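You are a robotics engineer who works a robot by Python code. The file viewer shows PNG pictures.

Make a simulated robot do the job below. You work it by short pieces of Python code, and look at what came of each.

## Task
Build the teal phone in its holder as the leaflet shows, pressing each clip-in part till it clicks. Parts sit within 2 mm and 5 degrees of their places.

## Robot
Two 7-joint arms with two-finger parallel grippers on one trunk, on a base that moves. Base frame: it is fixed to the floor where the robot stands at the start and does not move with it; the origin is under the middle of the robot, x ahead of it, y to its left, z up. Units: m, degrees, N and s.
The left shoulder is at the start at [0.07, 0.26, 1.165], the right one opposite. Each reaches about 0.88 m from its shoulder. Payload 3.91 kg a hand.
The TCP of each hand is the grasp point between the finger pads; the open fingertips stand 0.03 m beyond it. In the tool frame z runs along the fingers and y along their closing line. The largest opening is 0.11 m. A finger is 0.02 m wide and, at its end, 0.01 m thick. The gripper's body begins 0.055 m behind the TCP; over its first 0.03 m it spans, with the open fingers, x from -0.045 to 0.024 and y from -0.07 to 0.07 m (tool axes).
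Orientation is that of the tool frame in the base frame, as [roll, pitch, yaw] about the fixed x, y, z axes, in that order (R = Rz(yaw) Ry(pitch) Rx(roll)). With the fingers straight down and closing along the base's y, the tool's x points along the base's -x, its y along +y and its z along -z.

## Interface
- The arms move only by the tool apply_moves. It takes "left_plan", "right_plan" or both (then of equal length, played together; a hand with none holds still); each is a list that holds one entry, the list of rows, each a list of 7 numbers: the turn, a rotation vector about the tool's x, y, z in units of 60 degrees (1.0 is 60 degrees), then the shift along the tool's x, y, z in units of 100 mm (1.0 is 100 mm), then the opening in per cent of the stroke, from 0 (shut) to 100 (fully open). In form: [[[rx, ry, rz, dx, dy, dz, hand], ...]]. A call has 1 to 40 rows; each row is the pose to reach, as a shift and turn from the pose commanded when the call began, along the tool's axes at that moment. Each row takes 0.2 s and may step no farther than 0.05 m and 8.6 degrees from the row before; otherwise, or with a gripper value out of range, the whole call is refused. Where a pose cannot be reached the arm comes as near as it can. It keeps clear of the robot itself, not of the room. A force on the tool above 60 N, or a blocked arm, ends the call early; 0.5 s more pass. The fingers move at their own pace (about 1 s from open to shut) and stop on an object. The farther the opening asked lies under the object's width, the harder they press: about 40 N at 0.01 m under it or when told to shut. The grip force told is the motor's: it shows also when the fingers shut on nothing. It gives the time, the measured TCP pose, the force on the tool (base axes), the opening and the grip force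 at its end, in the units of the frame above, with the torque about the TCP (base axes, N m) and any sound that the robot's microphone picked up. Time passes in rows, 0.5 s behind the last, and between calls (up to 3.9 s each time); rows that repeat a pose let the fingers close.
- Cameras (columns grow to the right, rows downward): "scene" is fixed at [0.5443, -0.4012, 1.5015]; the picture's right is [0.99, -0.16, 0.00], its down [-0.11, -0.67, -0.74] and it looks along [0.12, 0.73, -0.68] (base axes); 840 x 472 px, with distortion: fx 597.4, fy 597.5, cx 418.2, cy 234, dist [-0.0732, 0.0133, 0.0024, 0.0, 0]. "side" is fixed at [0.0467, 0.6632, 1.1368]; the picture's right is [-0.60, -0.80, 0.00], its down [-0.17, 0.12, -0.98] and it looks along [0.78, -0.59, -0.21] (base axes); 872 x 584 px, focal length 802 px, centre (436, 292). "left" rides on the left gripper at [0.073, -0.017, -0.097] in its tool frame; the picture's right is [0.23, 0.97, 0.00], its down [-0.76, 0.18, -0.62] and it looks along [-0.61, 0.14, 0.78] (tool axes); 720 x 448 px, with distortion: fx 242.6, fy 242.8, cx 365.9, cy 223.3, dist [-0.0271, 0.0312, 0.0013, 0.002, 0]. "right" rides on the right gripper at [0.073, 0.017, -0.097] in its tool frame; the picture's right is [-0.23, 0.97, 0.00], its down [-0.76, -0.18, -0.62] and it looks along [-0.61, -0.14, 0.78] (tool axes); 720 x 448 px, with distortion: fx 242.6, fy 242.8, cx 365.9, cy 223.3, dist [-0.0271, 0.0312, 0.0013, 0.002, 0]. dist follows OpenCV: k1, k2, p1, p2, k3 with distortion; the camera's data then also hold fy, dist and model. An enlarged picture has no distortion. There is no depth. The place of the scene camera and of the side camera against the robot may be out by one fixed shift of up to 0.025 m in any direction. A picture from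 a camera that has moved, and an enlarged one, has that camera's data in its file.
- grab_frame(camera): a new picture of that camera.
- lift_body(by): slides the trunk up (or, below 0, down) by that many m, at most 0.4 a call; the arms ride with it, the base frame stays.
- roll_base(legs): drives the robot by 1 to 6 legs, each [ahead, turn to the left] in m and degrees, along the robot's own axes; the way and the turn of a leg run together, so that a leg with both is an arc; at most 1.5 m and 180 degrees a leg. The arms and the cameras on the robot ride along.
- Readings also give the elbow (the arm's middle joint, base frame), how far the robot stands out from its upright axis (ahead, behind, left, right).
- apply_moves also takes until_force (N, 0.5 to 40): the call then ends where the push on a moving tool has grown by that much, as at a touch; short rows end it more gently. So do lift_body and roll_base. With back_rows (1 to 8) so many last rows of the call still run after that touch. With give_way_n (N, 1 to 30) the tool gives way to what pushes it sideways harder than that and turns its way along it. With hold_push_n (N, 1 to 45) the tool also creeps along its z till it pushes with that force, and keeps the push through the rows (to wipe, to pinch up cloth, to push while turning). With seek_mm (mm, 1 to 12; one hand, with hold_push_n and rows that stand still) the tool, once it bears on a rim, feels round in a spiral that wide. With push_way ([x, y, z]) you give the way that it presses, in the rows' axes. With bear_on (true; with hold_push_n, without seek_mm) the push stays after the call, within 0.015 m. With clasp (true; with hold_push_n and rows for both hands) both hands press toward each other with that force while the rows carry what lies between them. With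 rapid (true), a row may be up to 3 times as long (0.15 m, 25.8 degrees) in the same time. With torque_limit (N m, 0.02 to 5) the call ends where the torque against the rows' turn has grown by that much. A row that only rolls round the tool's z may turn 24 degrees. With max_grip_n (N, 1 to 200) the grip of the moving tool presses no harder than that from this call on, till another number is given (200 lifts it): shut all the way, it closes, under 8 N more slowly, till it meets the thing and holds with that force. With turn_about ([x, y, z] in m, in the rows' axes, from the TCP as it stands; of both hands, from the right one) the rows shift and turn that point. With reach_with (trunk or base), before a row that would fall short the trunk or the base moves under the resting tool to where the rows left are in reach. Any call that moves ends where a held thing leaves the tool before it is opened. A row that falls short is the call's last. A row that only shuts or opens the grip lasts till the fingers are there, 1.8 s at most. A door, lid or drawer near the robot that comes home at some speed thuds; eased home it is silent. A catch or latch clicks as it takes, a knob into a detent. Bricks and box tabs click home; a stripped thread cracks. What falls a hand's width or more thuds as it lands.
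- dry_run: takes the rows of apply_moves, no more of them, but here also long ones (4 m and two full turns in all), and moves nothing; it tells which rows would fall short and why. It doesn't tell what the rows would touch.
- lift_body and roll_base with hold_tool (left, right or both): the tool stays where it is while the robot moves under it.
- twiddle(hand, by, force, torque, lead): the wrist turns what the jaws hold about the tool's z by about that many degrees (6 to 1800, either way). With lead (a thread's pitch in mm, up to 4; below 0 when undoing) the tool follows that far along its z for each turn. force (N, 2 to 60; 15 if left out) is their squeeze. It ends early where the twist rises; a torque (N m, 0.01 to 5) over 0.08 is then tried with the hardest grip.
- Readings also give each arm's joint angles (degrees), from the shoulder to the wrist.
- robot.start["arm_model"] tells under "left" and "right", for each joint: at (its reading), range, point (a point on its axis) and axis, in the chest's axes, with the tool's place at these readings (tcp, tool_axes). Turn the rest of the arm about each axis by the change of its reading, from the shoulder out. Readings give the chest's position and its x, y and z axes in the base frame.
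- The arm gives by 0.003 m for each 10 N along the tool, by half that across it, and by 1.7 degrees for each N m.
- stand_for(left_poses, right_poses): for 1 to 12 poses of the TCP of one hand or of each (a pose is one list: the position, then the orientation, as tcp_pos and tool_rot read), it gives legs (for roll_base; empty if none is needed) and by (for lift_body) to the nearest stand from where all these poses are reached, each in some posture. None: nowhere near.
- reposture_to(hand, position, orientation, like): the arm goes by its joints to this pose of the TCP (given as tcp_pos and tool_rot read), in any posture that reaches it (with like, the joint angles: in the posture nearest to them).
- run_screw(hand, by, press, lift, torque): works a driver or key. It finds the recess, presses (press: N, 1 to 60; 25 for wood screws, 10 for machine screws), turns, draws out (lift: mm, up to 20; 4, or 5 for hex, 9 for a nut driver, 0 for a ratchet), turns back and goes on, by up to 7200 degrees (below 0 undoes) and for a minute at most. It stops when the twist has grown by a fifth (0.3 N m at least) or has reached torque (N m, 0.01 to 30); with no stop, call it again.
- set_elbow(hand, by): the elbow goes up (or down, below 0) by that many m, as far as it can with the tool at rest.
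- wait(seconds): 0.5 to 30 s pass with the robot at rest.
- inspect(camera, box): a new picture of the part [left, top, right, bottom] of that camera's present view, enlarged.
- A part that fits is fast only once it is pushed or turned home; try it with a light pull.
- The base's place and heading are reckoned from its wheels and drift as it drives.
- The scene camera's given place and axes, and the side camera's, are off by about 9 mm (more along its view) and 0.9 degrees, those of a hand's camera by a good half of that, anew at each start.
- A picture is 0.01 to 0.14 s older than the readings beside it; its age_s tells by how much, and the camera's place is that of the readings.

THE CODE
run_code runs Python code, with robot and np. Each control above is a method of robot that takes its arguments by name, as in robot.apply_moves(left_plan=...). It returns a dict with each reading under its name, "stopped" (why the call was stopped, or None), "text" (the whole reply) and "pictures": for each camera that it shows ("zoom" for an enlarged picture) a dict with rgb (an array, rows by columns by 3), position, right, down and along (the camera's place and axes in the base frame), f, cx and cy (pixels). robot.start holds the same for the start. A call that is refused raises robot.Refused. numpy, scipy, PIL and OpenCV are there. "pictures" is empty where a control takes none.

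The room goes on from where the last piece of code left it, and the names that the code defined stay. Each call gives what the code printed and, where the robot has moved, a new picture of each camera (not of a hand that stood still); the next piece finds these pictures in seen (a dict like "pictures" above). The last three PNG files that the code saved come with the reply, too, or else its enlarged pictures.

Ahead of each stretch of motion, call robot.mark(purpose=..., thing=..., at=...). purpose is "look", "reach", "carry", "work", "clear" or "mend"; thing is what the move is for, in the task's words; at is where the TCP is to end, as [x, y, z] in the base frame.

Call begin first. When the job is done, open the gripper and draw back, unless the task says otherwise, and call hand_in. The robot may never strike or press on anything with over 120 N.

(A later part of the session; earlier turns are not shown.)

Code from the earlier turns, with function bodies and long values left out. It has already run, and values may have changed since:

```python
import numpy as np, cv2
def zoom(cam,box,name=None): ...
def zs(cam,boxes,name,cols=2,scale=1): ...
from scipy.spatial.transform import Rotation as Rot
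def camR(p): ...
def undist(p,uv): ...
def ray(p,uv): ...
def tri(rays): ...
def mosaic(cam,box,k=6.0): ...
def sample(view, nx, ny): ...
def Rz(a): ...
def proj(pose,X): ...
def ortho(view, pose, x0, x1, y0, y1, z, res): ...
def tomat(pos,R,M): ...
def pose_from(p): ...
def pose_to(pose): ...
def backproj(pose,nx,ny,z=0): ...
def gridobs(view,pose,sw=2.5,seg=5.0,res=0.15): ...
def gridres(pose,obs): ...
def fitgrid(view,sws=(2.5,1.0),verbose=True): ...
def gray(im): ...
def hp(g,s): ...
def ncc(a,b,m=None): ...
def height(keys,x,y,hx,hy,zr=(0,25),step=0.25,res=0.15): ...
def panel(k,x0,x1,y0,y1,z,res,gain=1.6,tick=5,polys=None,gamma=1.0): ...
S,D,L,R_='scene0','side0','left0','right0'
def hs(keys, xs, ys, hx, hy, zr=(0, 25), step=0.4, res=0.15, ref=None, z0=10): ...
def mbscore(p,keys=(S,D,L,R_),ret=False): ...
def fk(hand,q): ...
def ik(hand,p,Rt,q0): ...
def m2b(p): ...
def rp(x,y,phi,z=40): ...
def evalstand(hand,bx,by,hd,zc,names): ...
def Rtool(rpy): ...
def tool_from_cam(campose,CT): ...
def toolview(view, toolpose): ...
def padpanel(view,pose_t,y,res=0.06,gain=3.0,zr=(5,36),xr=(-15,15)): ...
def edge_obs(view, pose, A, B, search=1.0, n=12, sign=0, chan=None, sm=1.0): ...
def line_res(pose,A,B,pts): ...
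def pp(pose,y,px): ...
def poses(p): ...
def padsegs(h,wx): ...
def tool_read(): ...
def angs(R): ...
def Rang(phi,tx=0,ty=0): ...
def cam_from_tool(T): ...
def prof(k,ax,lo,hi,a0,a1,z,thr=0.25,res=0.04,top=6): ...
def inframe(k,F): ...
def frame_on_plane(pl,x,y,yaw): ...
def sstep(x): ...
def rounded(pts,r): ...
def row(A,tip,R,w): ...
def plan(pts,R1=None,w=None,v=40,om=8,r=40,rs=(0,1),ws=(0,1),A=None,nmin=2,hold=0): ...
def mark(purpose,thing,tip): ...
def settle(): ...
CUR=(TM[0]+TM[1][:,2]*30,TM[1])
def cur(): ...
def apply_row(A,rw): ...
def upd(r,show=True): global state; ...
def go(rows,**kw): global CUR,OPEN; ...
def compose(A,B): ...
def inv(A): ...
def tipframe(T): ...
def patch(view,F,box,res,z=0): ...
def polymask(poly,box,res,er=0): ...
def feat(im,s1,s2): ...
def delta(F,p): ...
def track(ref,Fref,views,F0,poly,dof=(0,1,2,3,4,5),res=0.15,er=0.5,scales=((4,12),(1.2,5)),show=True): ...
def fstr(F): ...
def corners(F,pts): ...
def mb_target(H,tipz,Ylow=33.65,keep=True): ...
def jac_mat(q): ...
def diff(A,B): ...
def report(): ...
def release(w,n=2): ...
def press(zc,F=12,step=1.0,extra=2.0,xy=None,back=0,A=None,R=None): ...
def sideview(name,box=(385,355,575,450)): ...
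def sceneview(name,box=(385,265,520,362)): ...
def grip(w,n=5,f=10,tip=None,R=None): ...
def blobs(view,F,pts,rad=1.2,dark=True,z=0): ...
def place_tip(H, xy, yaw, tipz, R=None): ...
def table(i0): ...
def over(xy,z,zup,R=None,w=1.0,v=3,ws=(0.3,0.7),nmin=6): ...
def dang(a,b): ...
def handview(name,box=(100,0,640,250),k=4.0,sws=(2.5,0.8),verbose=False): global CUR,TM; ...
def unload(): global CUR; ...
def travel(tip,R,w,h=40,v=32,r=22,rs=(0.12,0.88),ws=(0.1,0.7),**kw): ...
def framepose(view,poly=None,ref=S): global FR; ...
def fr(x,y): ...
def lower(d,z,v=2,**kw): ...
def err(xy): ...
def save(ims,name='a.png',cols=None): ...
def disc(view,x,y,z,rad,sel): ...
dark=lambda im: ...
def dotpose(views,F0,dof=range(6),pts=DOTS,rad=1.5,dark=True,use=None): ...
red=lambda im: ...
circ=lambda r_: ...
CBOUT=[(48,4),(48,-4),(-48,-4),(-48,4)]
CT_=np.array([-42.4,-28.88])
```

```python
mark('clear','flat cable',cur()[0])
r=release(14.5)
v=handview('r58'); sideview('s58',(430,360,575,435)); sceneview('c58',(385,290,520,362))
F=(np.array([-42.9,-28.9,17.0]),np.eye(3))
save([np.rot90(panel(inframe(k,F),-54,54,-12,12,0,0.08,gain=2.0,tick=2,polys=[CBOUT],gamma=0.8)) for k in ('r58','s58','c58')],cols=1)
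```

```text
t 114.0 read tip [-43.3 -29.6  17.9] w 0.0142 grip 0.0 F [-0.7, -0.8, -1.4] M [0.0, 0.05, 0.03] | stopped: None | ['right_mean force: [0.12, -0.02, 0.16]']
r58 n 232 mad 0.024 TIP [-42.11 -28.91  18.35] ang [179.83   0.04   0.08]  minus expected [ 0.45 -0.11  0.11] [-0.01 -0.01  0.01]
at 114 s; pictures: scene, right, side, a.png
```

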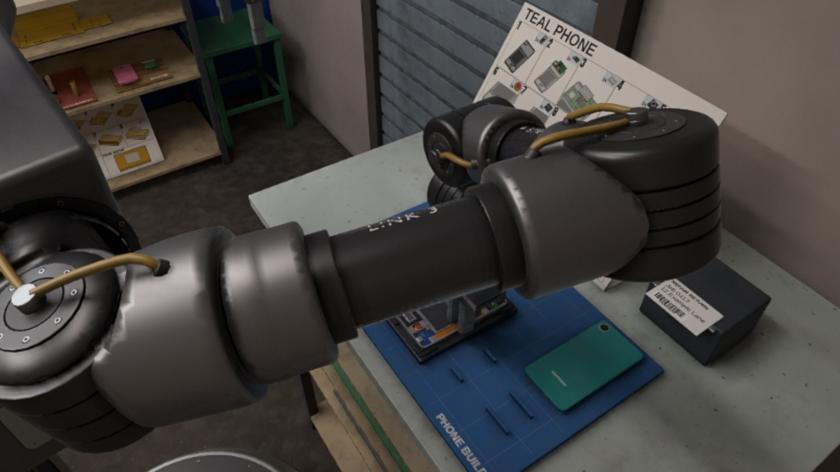

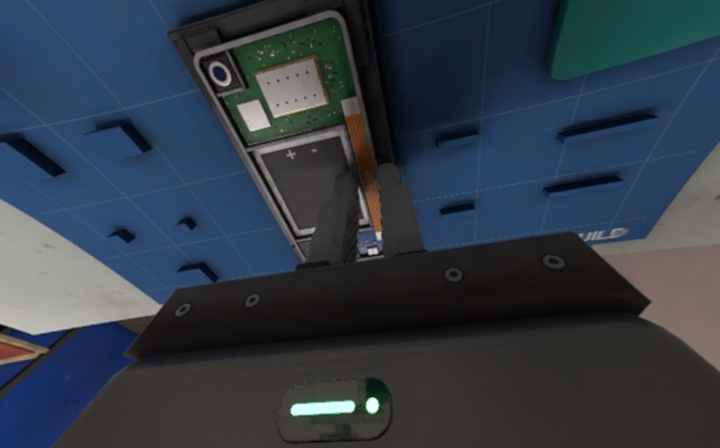

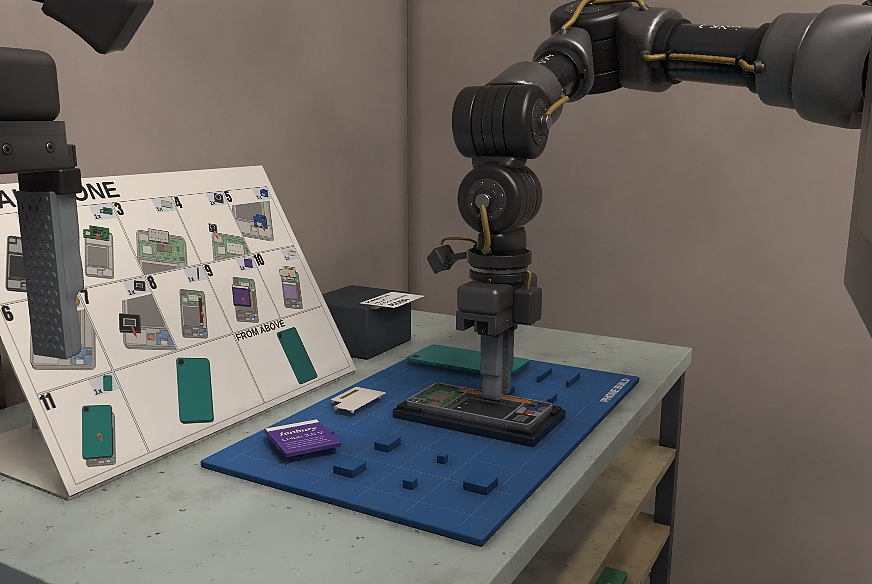

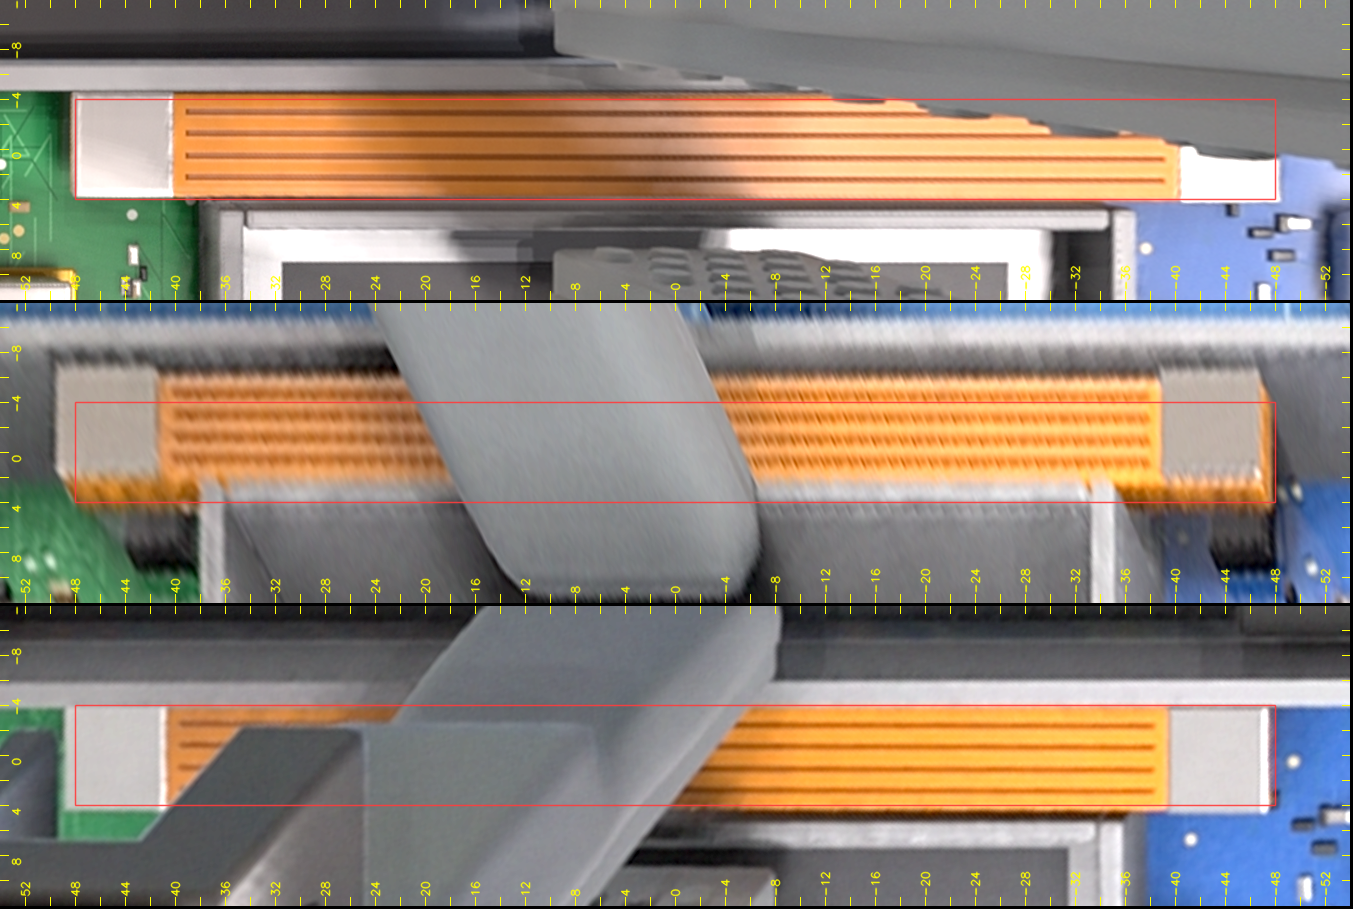

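```python
Rl=Rot.from_euler('x',20,degrees=True).as_matrix()@Rang(-180)
print('tool z',Rl[:,2])
c=cur()[0]
rows=plan([[c[0],c[1],28],[-42.4,-20.5,29],[-42.4,-20.5,25.0]],Rl,w=0,v=4,om=5,r=3,ws=(0.1,0.4),rs=(0.2,0.9))
print(len(rows),robot.dry_run(right_plan=[rows])['text'])
mark('work','flat cable',[-42.4,-20.5,19.8])
r=go(rows,max_grip_n=200); upd(robot.wait(seconds=0.5),False)
v=handview('r59')
print('edge',CUR[0]+CUR[1]@[0,10.4,0],CUR[0]+CUR[1]@[0,-10.4,0])
save([zoom('side',[465,370,535,417])['rgb'],zoom('scene',[420,295,500,340])['rgb']])
```

```text
tool z [ 0.          0.34202014 -0.93969262]
8 every row is in reach
t 116.1 read tip [-42.3 -22.4  26.1] w 0.0 grip 30.7 F [-0.3, 0.1, -0.4] M [0.0, 0.02, 0.0] | stopped: None | []
r59 n 284 mad 0.050 TIP [-43.05 -21.48  26.29] ang [179.96  19.76  -0.27]  minus expected [-0.65 -0.98  1.29] [-0.04 -0.24 -0.27]
edge [-43.04398694 -31.26285863  22.77516436] [-43.06424215 -11.68756872  29.80706417]
at 117 s; pictures: scene, right, side, a.png
```

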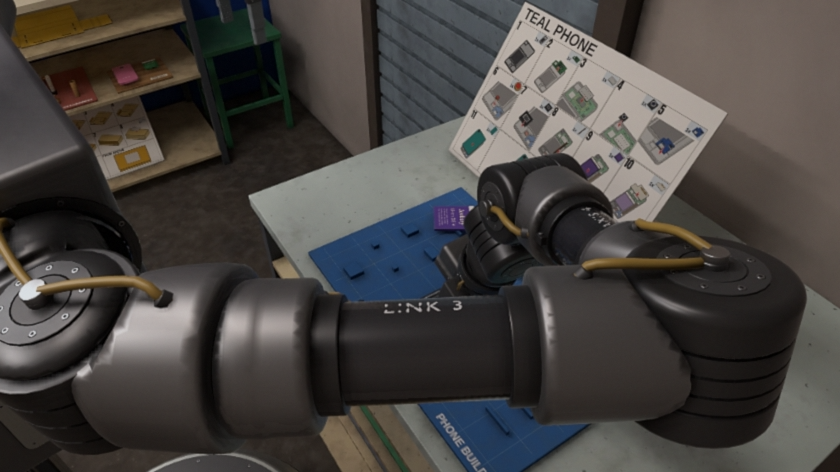

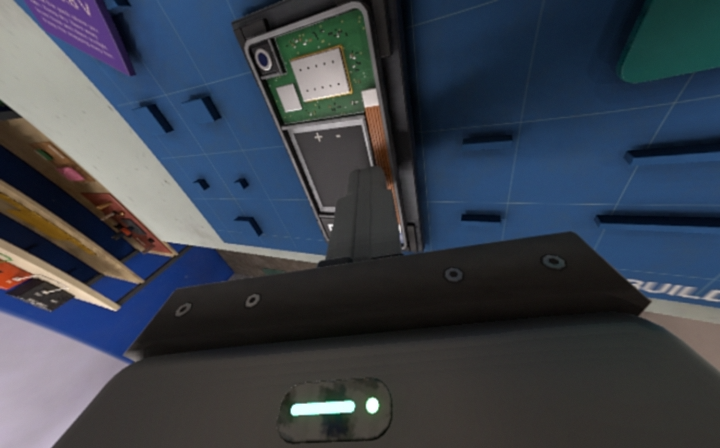

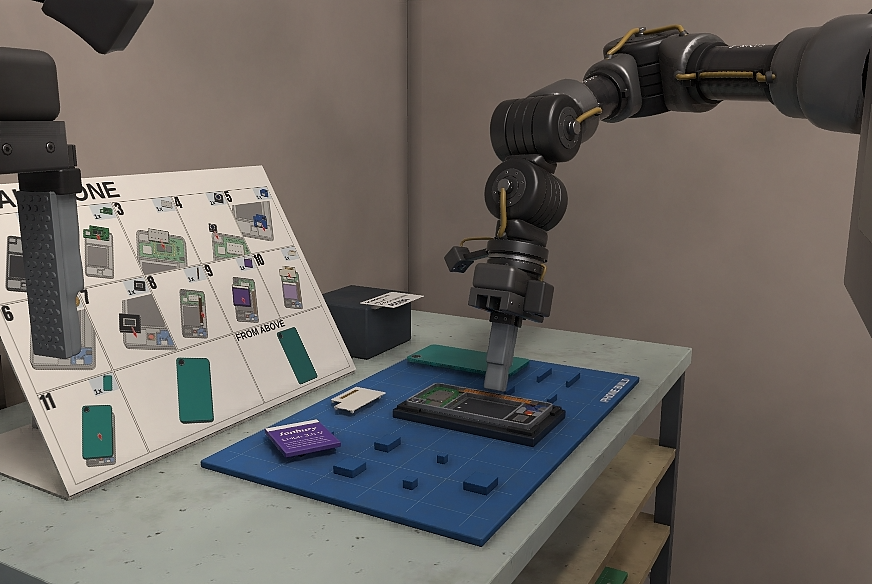

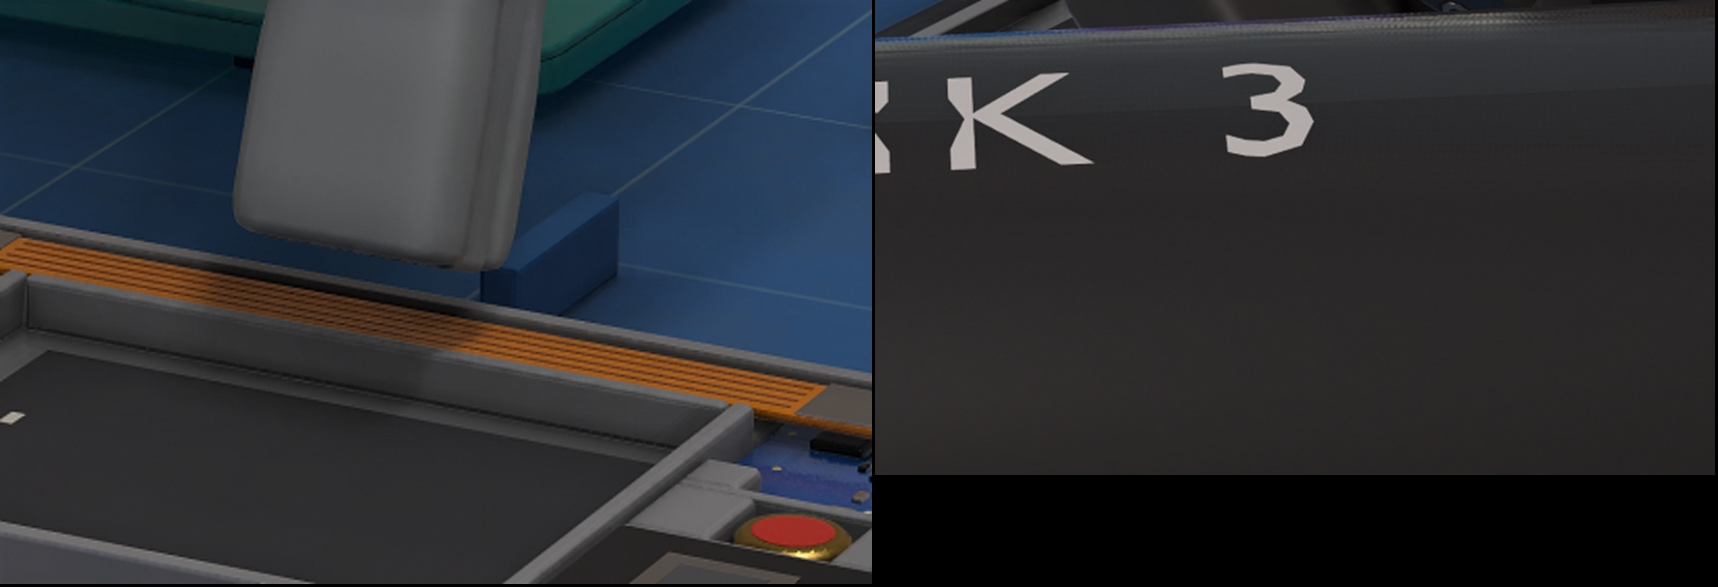

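```python
A=cur(); rows=[]
for z in [24.3,22.8]+list(np.arange(21.8,11.5,-1.0)):
    y=A[0][1]+0.7*min(1,(A[0][2]-z)/2)+0.15*max(0,20.5-z)
    rows.append(row(A,[A[0][0]+0.3,y,z],A[1],0))
r=go(rows,until_force=14)
v=handview('r60'); sideview('s60',(430,360,575,435))
print('edge',CUR[0]+CUR[1]@[0,10.4,0])
F=(np.array([-42.5,-29.0,16.25]),np.eye(3))
save([np.rot90(panel(inframe(k,F),-54,54,-12,12,0,0.08,gain=2.0,tick=2,polys=[CBOUT],gamma=0.8)) for k in ('r60','s60')],cols=1)
```

```text
t 119.6 read tip [-42.9 -21.2  19.7] w 0.0 grip 30.7 F [0.7, 0.2, 2.9] M [-0.04, 0.0, -0.04] | stopped: stopped in row 13 (right hand): the force on the tool changed by as much as was asked; the commanded pose now lies on the row's line, as far along as the tool got | ['heard: snap', "stopped in row 13 (right hand): the force on the tool changed by as much as was asked; the commanded pose now lies on the row's line, as far along as the tool got"]
r60 n 266 mad 0.046 TIP [-42.7  -20.29  19.02] ang [179.96  19.72  -0.21]  minus expected [ 0.17  0.92 -0.66] [0.02 0.02 0.11]
edge [-42.69108435 -30.07597065  15.50681142]
at 120 s; pictures: scene, right, side, a.png
```

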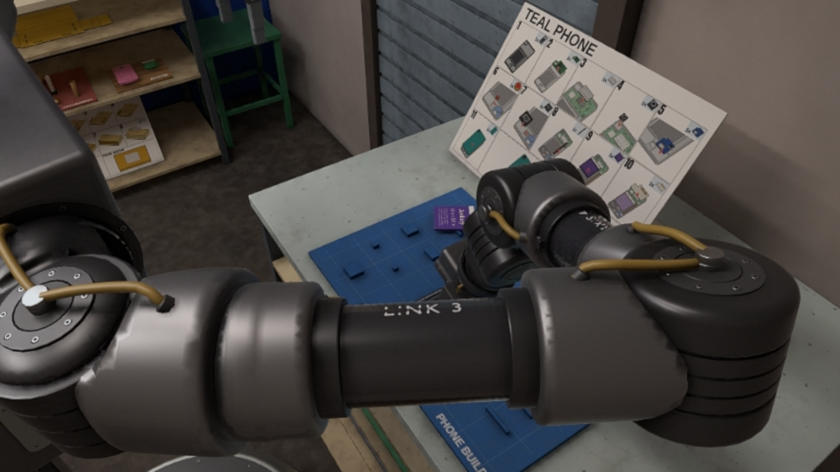

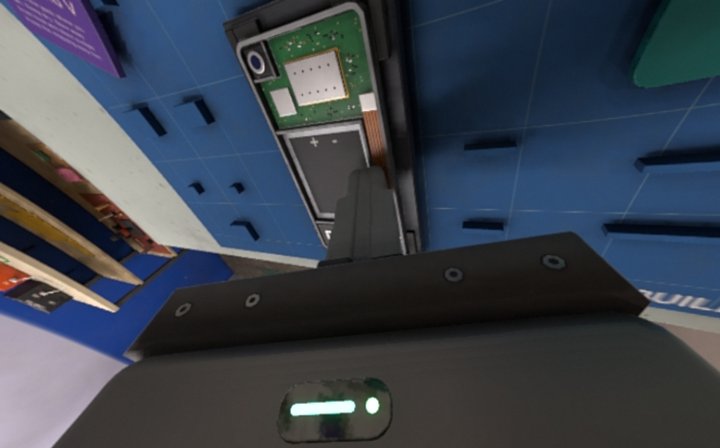

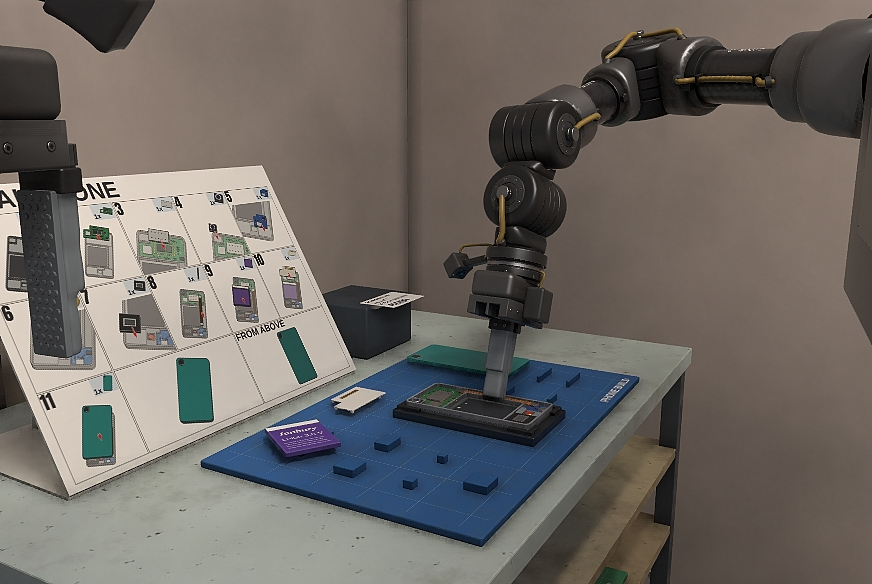

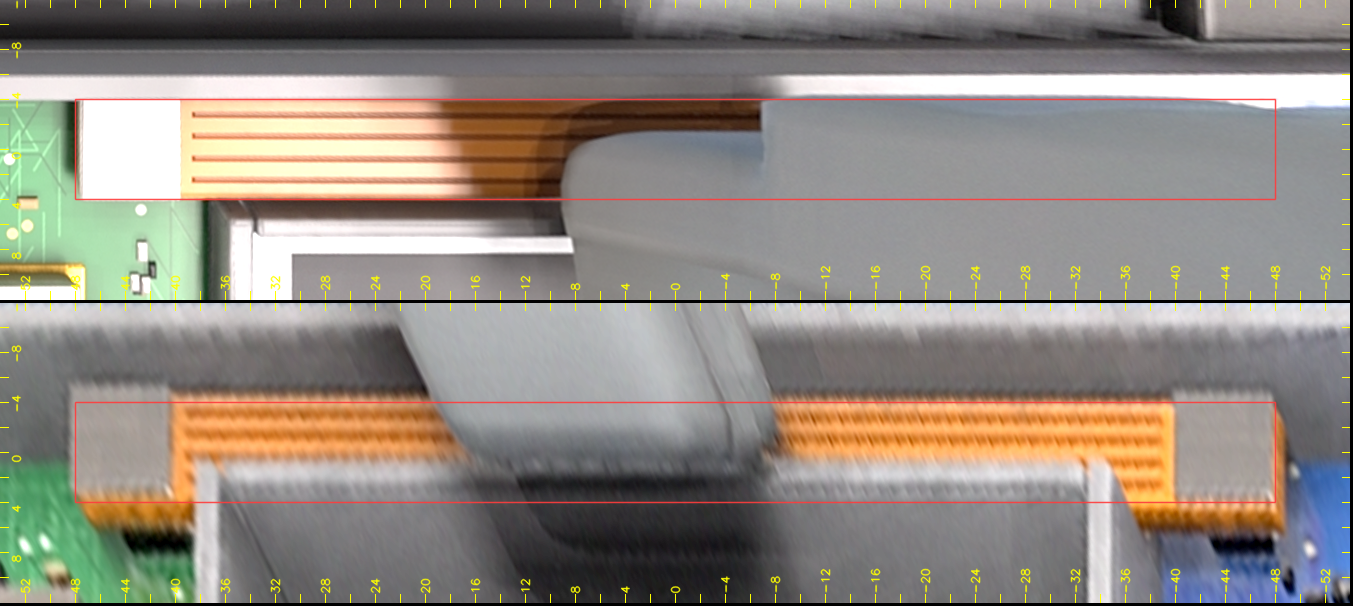

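```python
unload()
BT0=(np.array([82.9,157.5,13.05]),Rz(-32.3)); BTOUT=[(33.6,27.4),(33.6,-27.4),(-33.6,-27.4),(-33.6,27.4)]
mark('reach','battery',[82.9,157.5,10.2])
r=travel([82.9,157.5,17],Rang(-212.3),65,h=48,ws=(0.3,0.75),max_grip_n=200); upd(robot.wait(seconds=0.5),False)
v=handview('r61',box=(120,0,690,250))
for nm,args in dict(xp=(0,30,37,-20,20,0),xm=(0,-37,-30,-20,20,0),ypF=(1,24,31,15,25,0),ypN=(1,24,31,-30,-20,0),ymF=(1,-31,-24,15,25,0),ymN=(1,-31,-24,-30,-20,0)).items():
    print(nm,' | '.join(k+': '+prof(inframe(k,BT0),*args,top=2) for k in ('r61','r33','r1',S,D)))
sceneview('c61')
save([panel(inframe('r61',BT0),-40,40,-45,45,0,0.14,gain=1.6,tick=5,polys=[BTOUT],gamma=0.8),panel('c61',-112,42,-42,42,16.5,0.2,gain=2.0,gamma=0.8)])
```

```text
rows 13
t 122.6 read tip [ 82.7 158.2  17.8] w 0.0649 grip 0.0 F [0.2, -0.5, -0.3] M [-0.01, 0.0, 0.04] | stopped: None | []
r61 n 168 mad 0.066 TIP [ 82.57 158.46  18.3 ] ang [147.85   0.46   0.21]  minus expected [-0.33  0.96  1.3 ] [0.15 0.46 0.21]
xp r61: 33.48- 35.44- | r33: 33.48- | r1: 33.44- | scene0: 33.32- 34.16- | side0: 33.48-
xm r61: -33.32+ -31.88- | r33: -36.08+ -33.80+ | r1: -33.68+ -33.08- | scene0: -34.12+ | side0: -35.24+ -34.36-
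ypF r61: 27.44- 27.92- | r33: 28.48+ 28.96- | r1: 28.12- | scene0: 27.68+ 28.04- | side0: 26.32+ 28.40-
ypN r61: 27.88- 28.28+ | r33: 28.52- 29.36- | r1: 28.08- 28.60- | scene0: 28.20- | side0: 26.68+ 28.56-
ymF r61: -27.92+ -27.24+ | r33: -27.36+ -27.00- | r1: -27.52+ | scene0: -28.08+ -27.80+ | side0: -27.24+ -25.64-
ymN r61: -26.96+ -25.52- | r33: -24.92- -24.52- | r1: -27.20+ | scene0: -27.80+ -27.52+ | side0: -26.76+ -25.28-
at 123 s; pictures: scene, right, side, a.png
```

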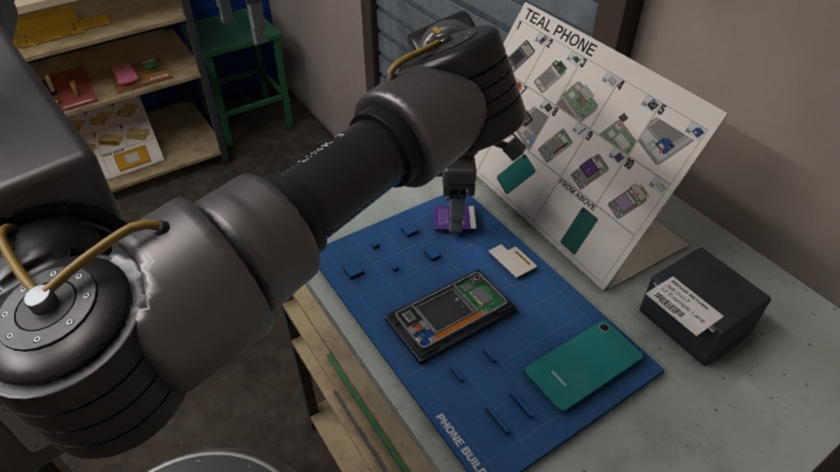

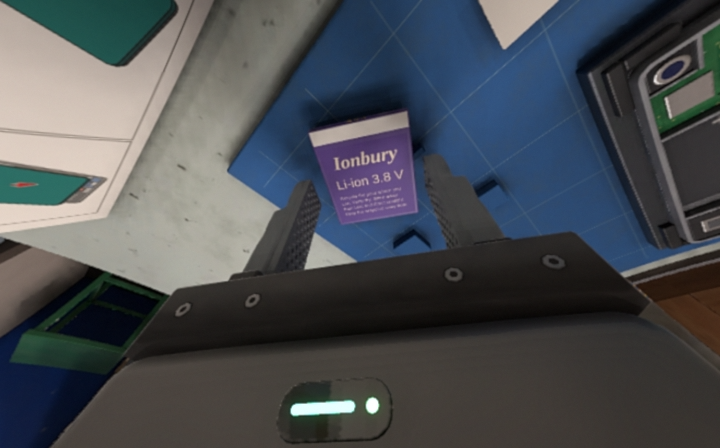

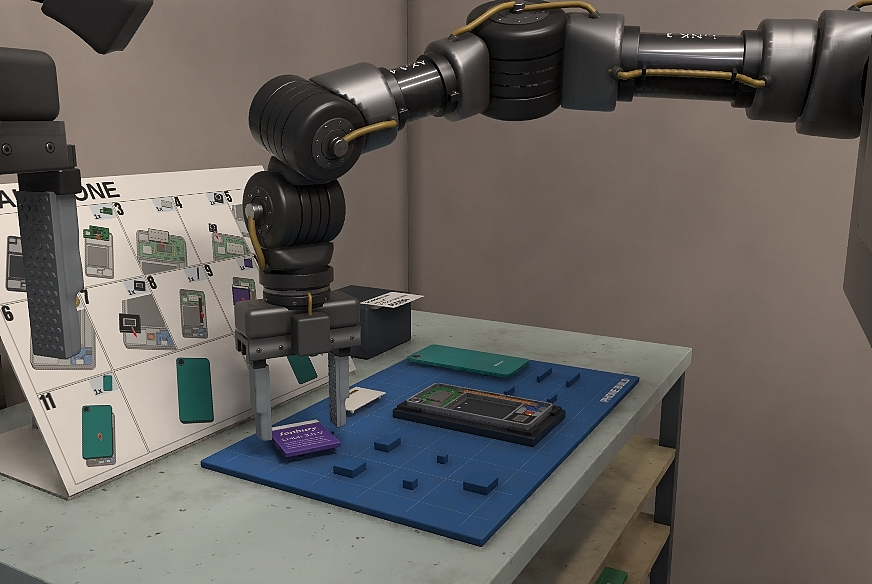

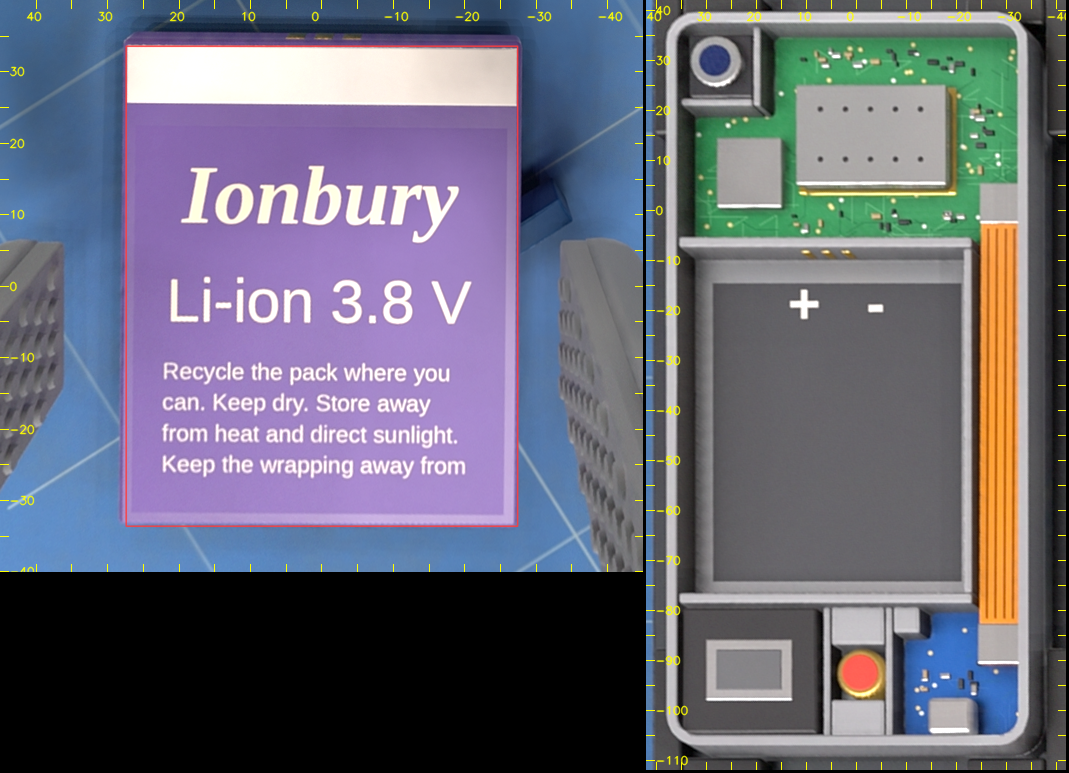

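```python
BT0=delta(BT0,[-0.1,0.3,0,0,0,-0.38]); BTOUT=[(33.8,27.75),(33.8,-27.75),(-33.8,-27.75),(-33.8,27.75)]
framepose('c61',poly=[(-12,37),(-12,-22),(-78,-22),(-78,37)])
BTM=[(30,24),(30,-24),(-28,-22),(-28,22)]
Fchk=track('r1',BT0,'r61',BT0,BTM,er=0,res=0.15,scales=((2,8),))
mark('reach','battery',[82.9,157.7,10.2])
r=grip(52.0,n=7,f=10,tip=[82.8,158.0,10.9],R=Rot.from_euler('zxy',[-0.4,-0.3,-0.1],degrees=True).as_matrix()@CUR[1])
v=handview('r62',box=(120,0,690,250))
BT=track('r1',BT0,'r62',BT0,BTM,er=0,res=0.15,scales=((4,12),(2,8)))
save([zoom('side',[255,410,355,470])['rgb']])
```

```text
track d [-0.13  0.23  0.    0.    0.   -0.03] ncc 0.99 -> pos [ 0.16  0.39 18.5 ] roll/pitch/yaw [0.   0.   0.03]
track d [ 0.12 -0.22  0.08  0.07  0.29 -0.04] ncc 0.99 -> pos [ 82.96 157.55  13.13] roll/pitch/yaw [  0.07   0.29 -32.72]
t 125.1 read tip [ 83.2 157.    9.3] w 0.0553 grip 9.6 F [-0.5, -0.4, 0.0] M [-0.04, 0.02, 0.0] | stopped: None | ['right_mean force: [0.33, 0.19, 0.06]']
r62 n 154 mad 0.063 TIP [ 83.71 157.47   9.6 ] ang [147.31   0.15  -0.19]  minus expected [ 0.91 -0.53 -1.3 ] [-0.14 -0.01 -0.29]
track d [ 0.15 -0.14  0.08  0.08  0.29  0.01] ncc 0.99 -> pos [ 83.02 157.61  13.13] roll/pitch/yaw [  0.08   0.29 -32.67]
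at 125 s; pictures: scene, right, side, a.png
```

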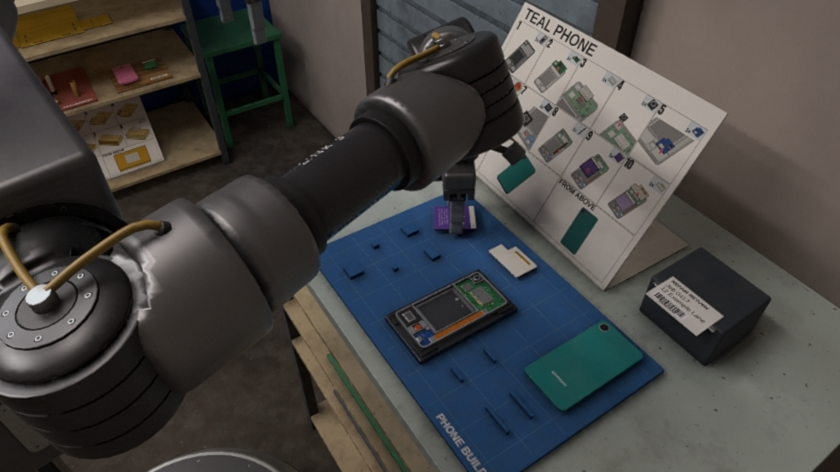

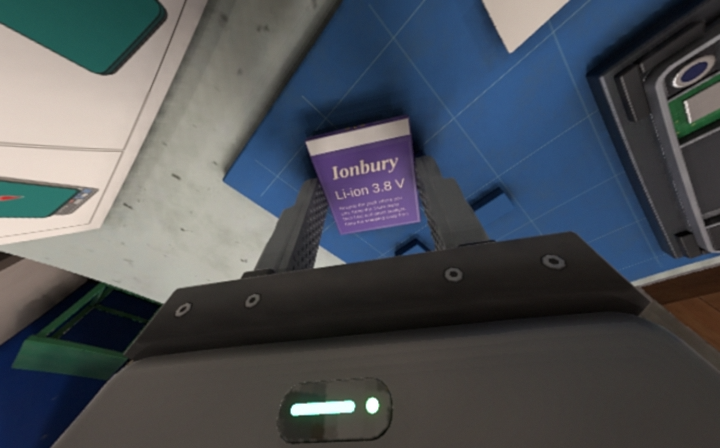

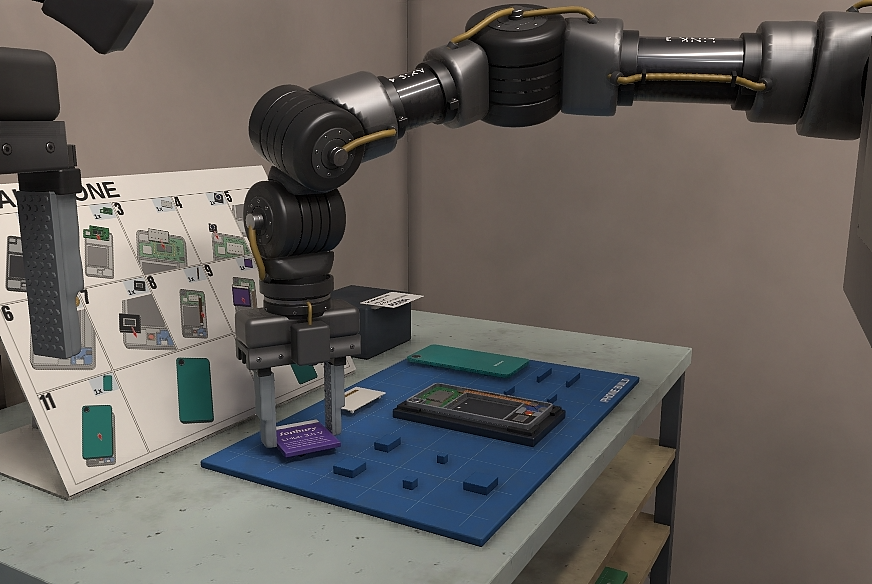

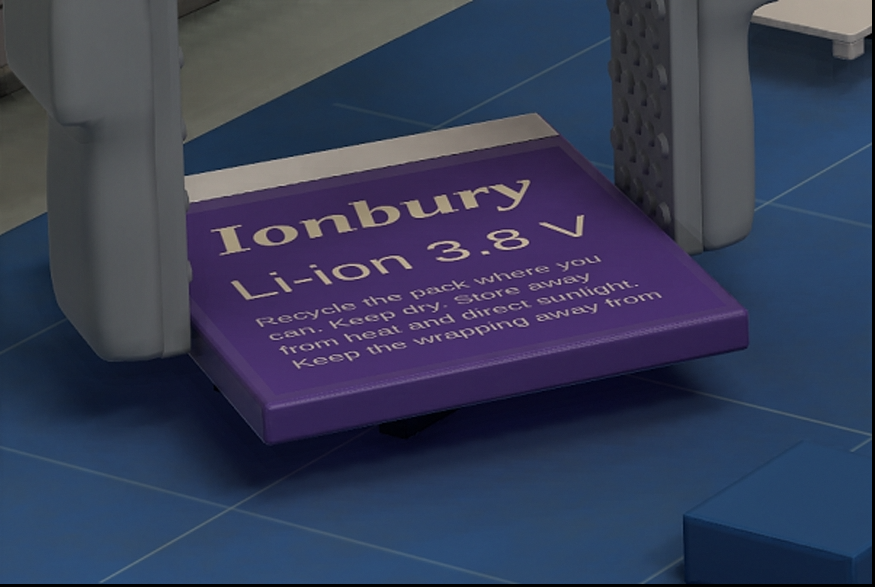

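```python
HELD=compose(inv(CUR),BT)
BTT=fr(-42.75,5.8)
TT=place_tip(HELD,BTT,0.03,23.5,R=Rang(-180)); print(TT[0],angs(TT[1]))
mark('carry','battery',[TT[0][0],TT[0][1],19])
r=travel(TT[0],TT[1],None,h=42,v=28); upd(robot.wait(seconds=0.7),False)
v=handview('r63')
BT=track('r1',BT0,'r63',compose(CUR,HELD),BTM,er=0,res=0.15,scales=((4,12),(2,8))); HELD=compose(inv(CUR),BT); e=err(BTT)
sideview('s63',(430,360,575,435))
save([panel(inframe(k,BT),-40,40,-36,36,0,0.14,gain=1.8,tick=5,polys=[BTOUT],gamma=0.8) for k in ('r63','s63')])
```

```text
[-41.94732728   6.41922656  23.5       ] [-179.99111669    0.            0.        ]
rows 13
t 128.0 read tip [-42.1   5.1  23.9] w 0.0553 grip 9.4 F [-0.3, 1.0, -1.0] M [0.01, 0.0, 0.01] | stopped: None | []
r63 n 235 mad 0.028 TIP [-41.61   6.61  24.67] ang [179.92  -0.13  -0.01]  minus expected [0.33 0.19 1.17] [-0.09 -0.13 -0.01]
track d [ 0.03  0.   -0.01 -0.01  0.02  0.01] ncc 0.99 -> pos [-42.23   6.38  28.19] roll/pitch/yaw [-0.28  0.38 -0.05]
part pos [-42.23   6.38  28.19] roll/pitch/yaw [-0.28  0.38 -0.05] error [0.36 0.2 ]
at 129 s; pictures: scene, right, side, a.png
```

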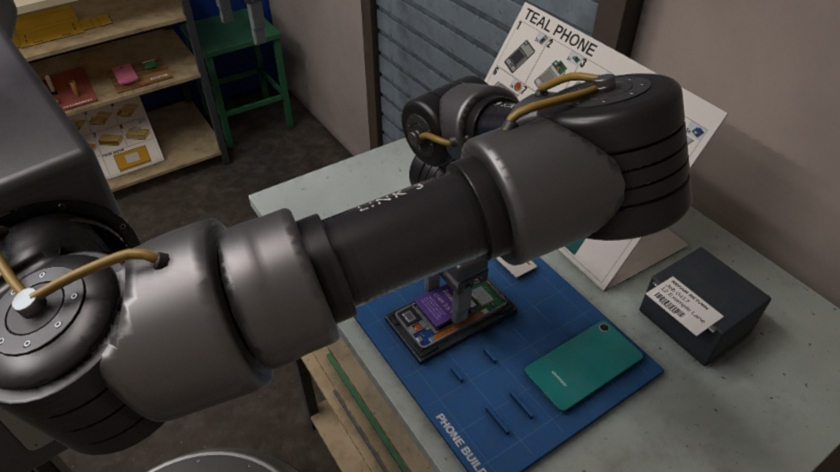

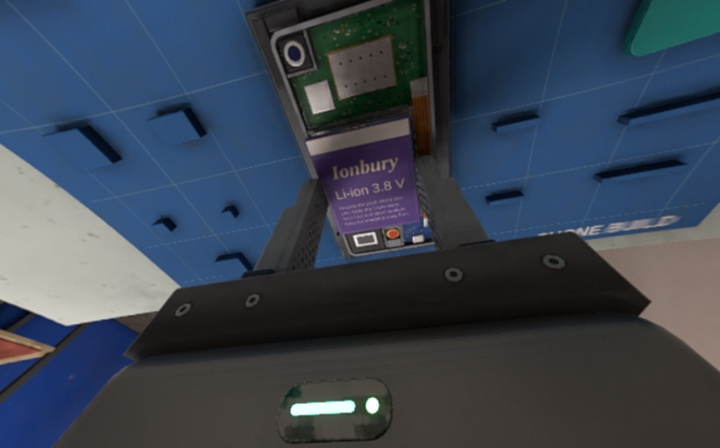

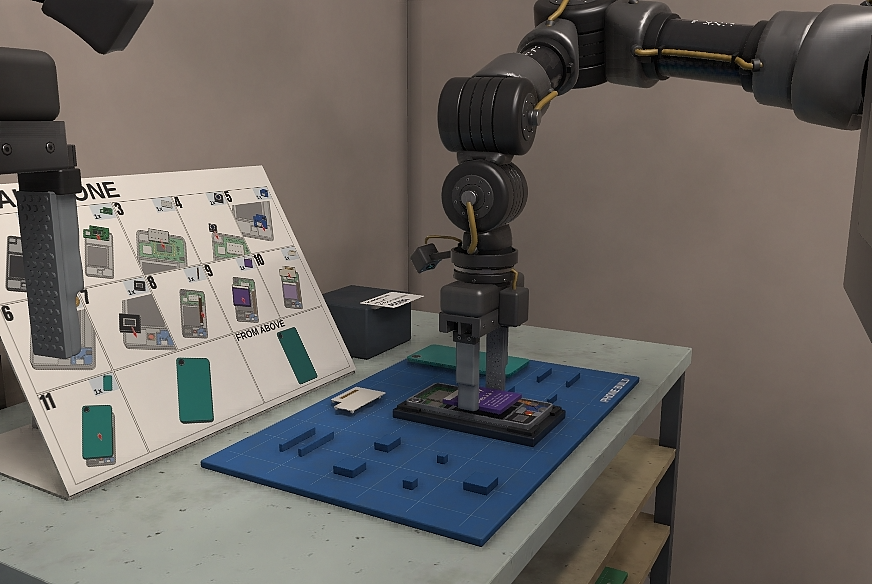

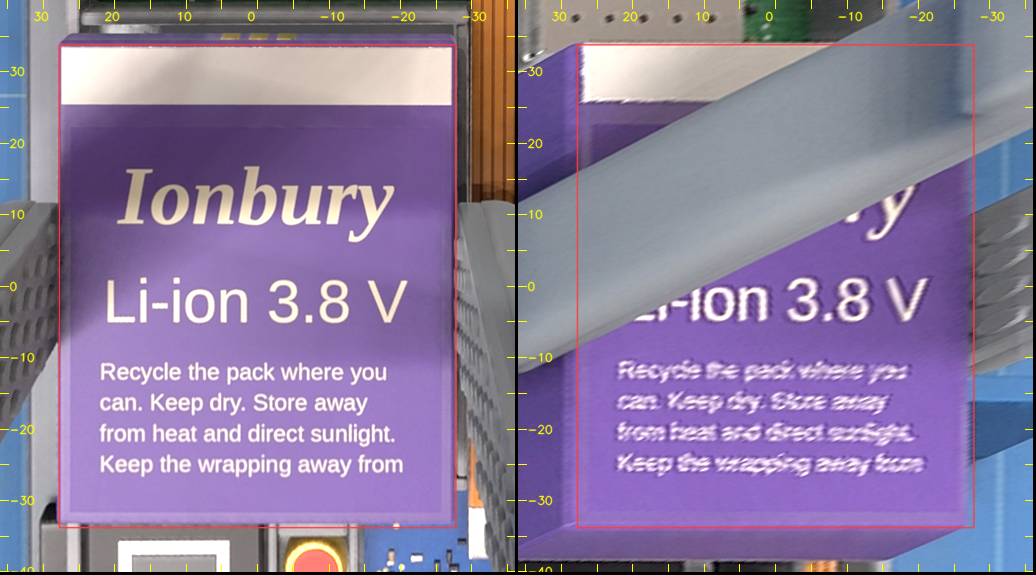

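```python
r=lower((-0.25,-0.3),19.7); upd(robot.wait(seconds=0.5),False)
v=handview('r64')
BT=track('r1',BT0,'r64',compose(CUR,HELD),BTM,er=0,res=0.15,scales=((2,8),)); HELD=compose(inv(CUR),BT); e=err(BTT)
```

```text
t 129.9 read tip [-42.4   6.6  19.8] w 0.0553 grip 9.0 F [-0.1, -0.2, 0.0] M [0.0, 0.02, -0.02] | stopped: None | []
r64 n 221 mad 0.027 TIP [-42.56   6.21  20.06] ang [179.91  -0.13  -0.01]  minus expected [-0.7  -0.1   0.36] [-0.01  0.    0.01]
track d [-0.  0. -0. -0.  0. -0.] ncc 0.99 -> pos [-43.17   5.98  23.58] roll/pitch/yaw [-0.28  0.39 -0.06]
part pos [-43.17   5.98  23.58] roll/pitch/yaw [-0.28  0.39 -0.06] error [-0.59 -0.19]
at 130 s; pictures: scene, right, side, a.png
```

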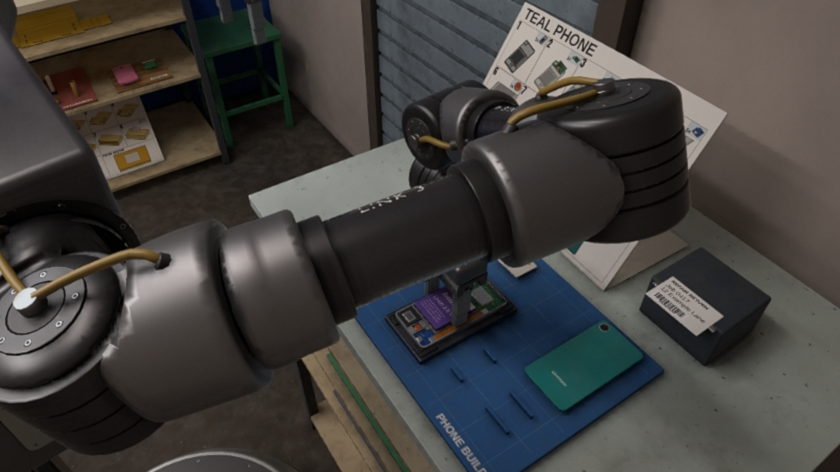

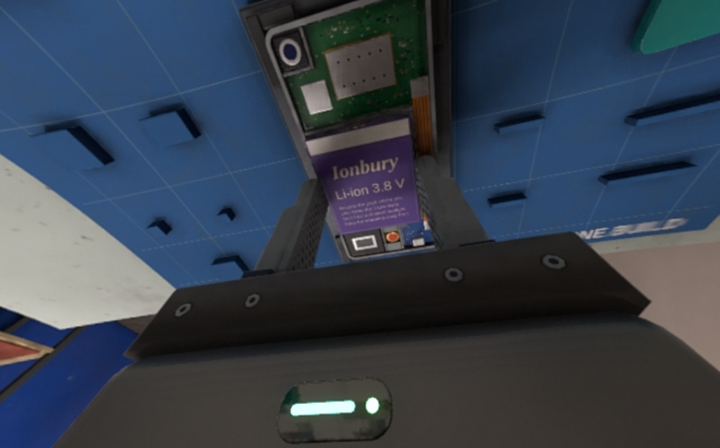

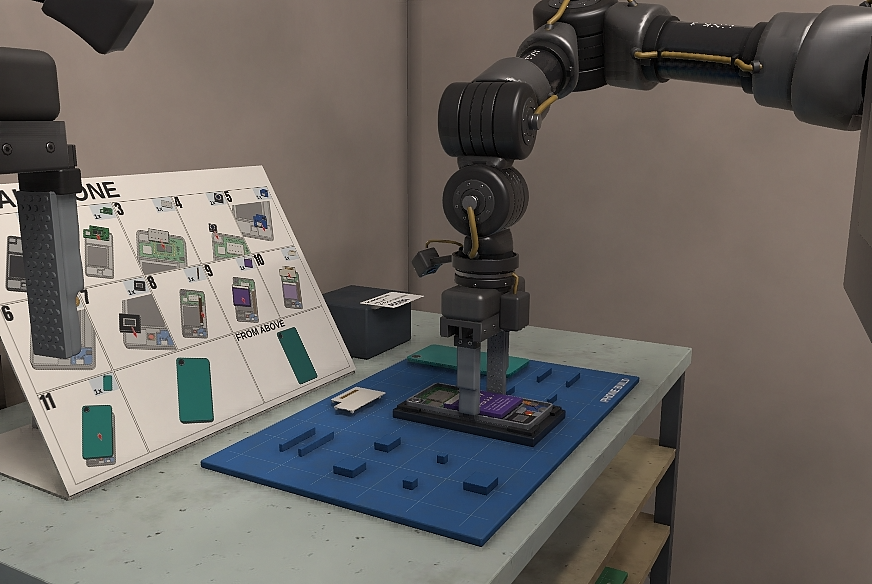

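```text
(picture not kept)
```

```python
r=go(plan([cur()[0]+[0.3,0.05,-0.9]],v=2,nmin=2)); upd(robot.wait(seconds=0.5),False)
v=handview('r65')
BT=track('r1',BT0,'r65',compose(CUR,HELD),BTM,er=0,res=0.15,scales=((2,8),)); HELD=compose(inv(CUR),BT); e=err(BTT)
```

```text
t 130.9 read tip [-42.2   6.7  19.5] w 0.0553 grip 9.0 F [-0.5, 0.8, -0.8] M [0.0, -0.03, 0.02] | stopped: None | []
r65 n 223 mad 0.025 TIP [-42.14   6.46  19.48] ang [179.92  -0.13  -0.01]  minus expected [0.12 0.2  0.32] [ 0.01 -0.   -0.  ]
track d [-0.  0. -0. -0. -0.  0.] ncc 0.99 -> pos [-42.76   6.23  23.  ] roll/pitch/yaw [-0.28  0.38 -0.05]
part pos [-42.76   6.23  23.  ] roll/pitch/yaw [-0.28  0.38 -0.05] error [-0.17  0.05]
at 131 s; pictures: scene, side, a.png
```

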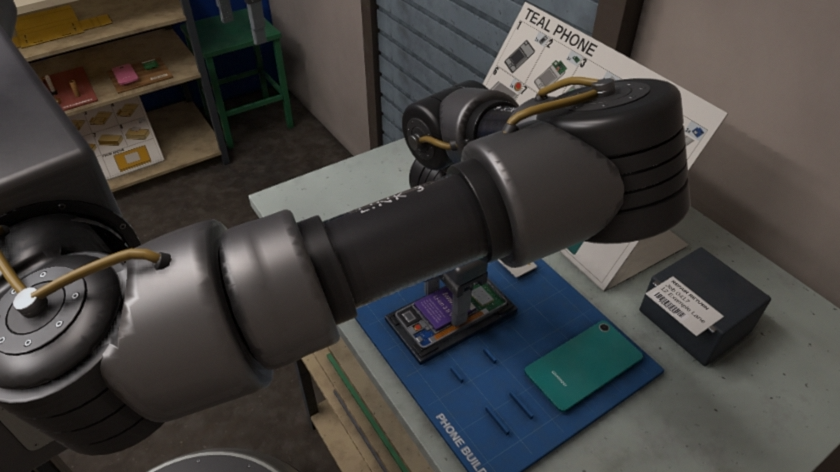

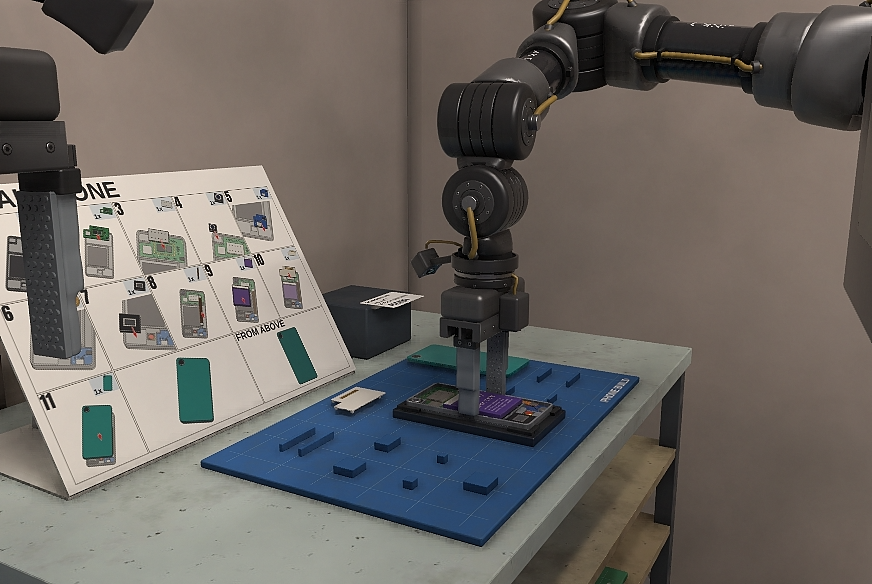

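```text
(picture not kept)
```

```python
mark('clear','battery',cur()[0])
r=release(61)
v=handview('r66')
BT=track('r1',BT0,'r66',(np.r_[BTT,18.7],np.eye(3)),BTM,er=0,res=0.15,scales=((4,12),(2,8)))
save([zoom('side',[440,380,540,435])['rgb']])
```

```text
t 132.2 read tip [-43.2   6.5  19.6] w 0.0612 grip 0.1 F [-0.9, -0.4, 0.2] M [-0.01, 0.01, -0.01] | stopped: None | ['right_mean force: [0.31, -0.11, -0.15]']
r66 n 218 mad 0.027 TIP [-42.53   7.01  19.26] ang [179.93  -0.14  -0.  ]  minus expected [-0.38  0.55 -0.23] [ 0.01 -0.01  0.01]
track d [-0.51 -0.1   0.4  -0.04  0.17  0.01] ncc 0.99 -> pos [-43.1    6.08  19.1 ] roll/pitch/yaw [-0.04  0.17  0.01]
at 132 s; pictures: scene, right, side, a.png
```

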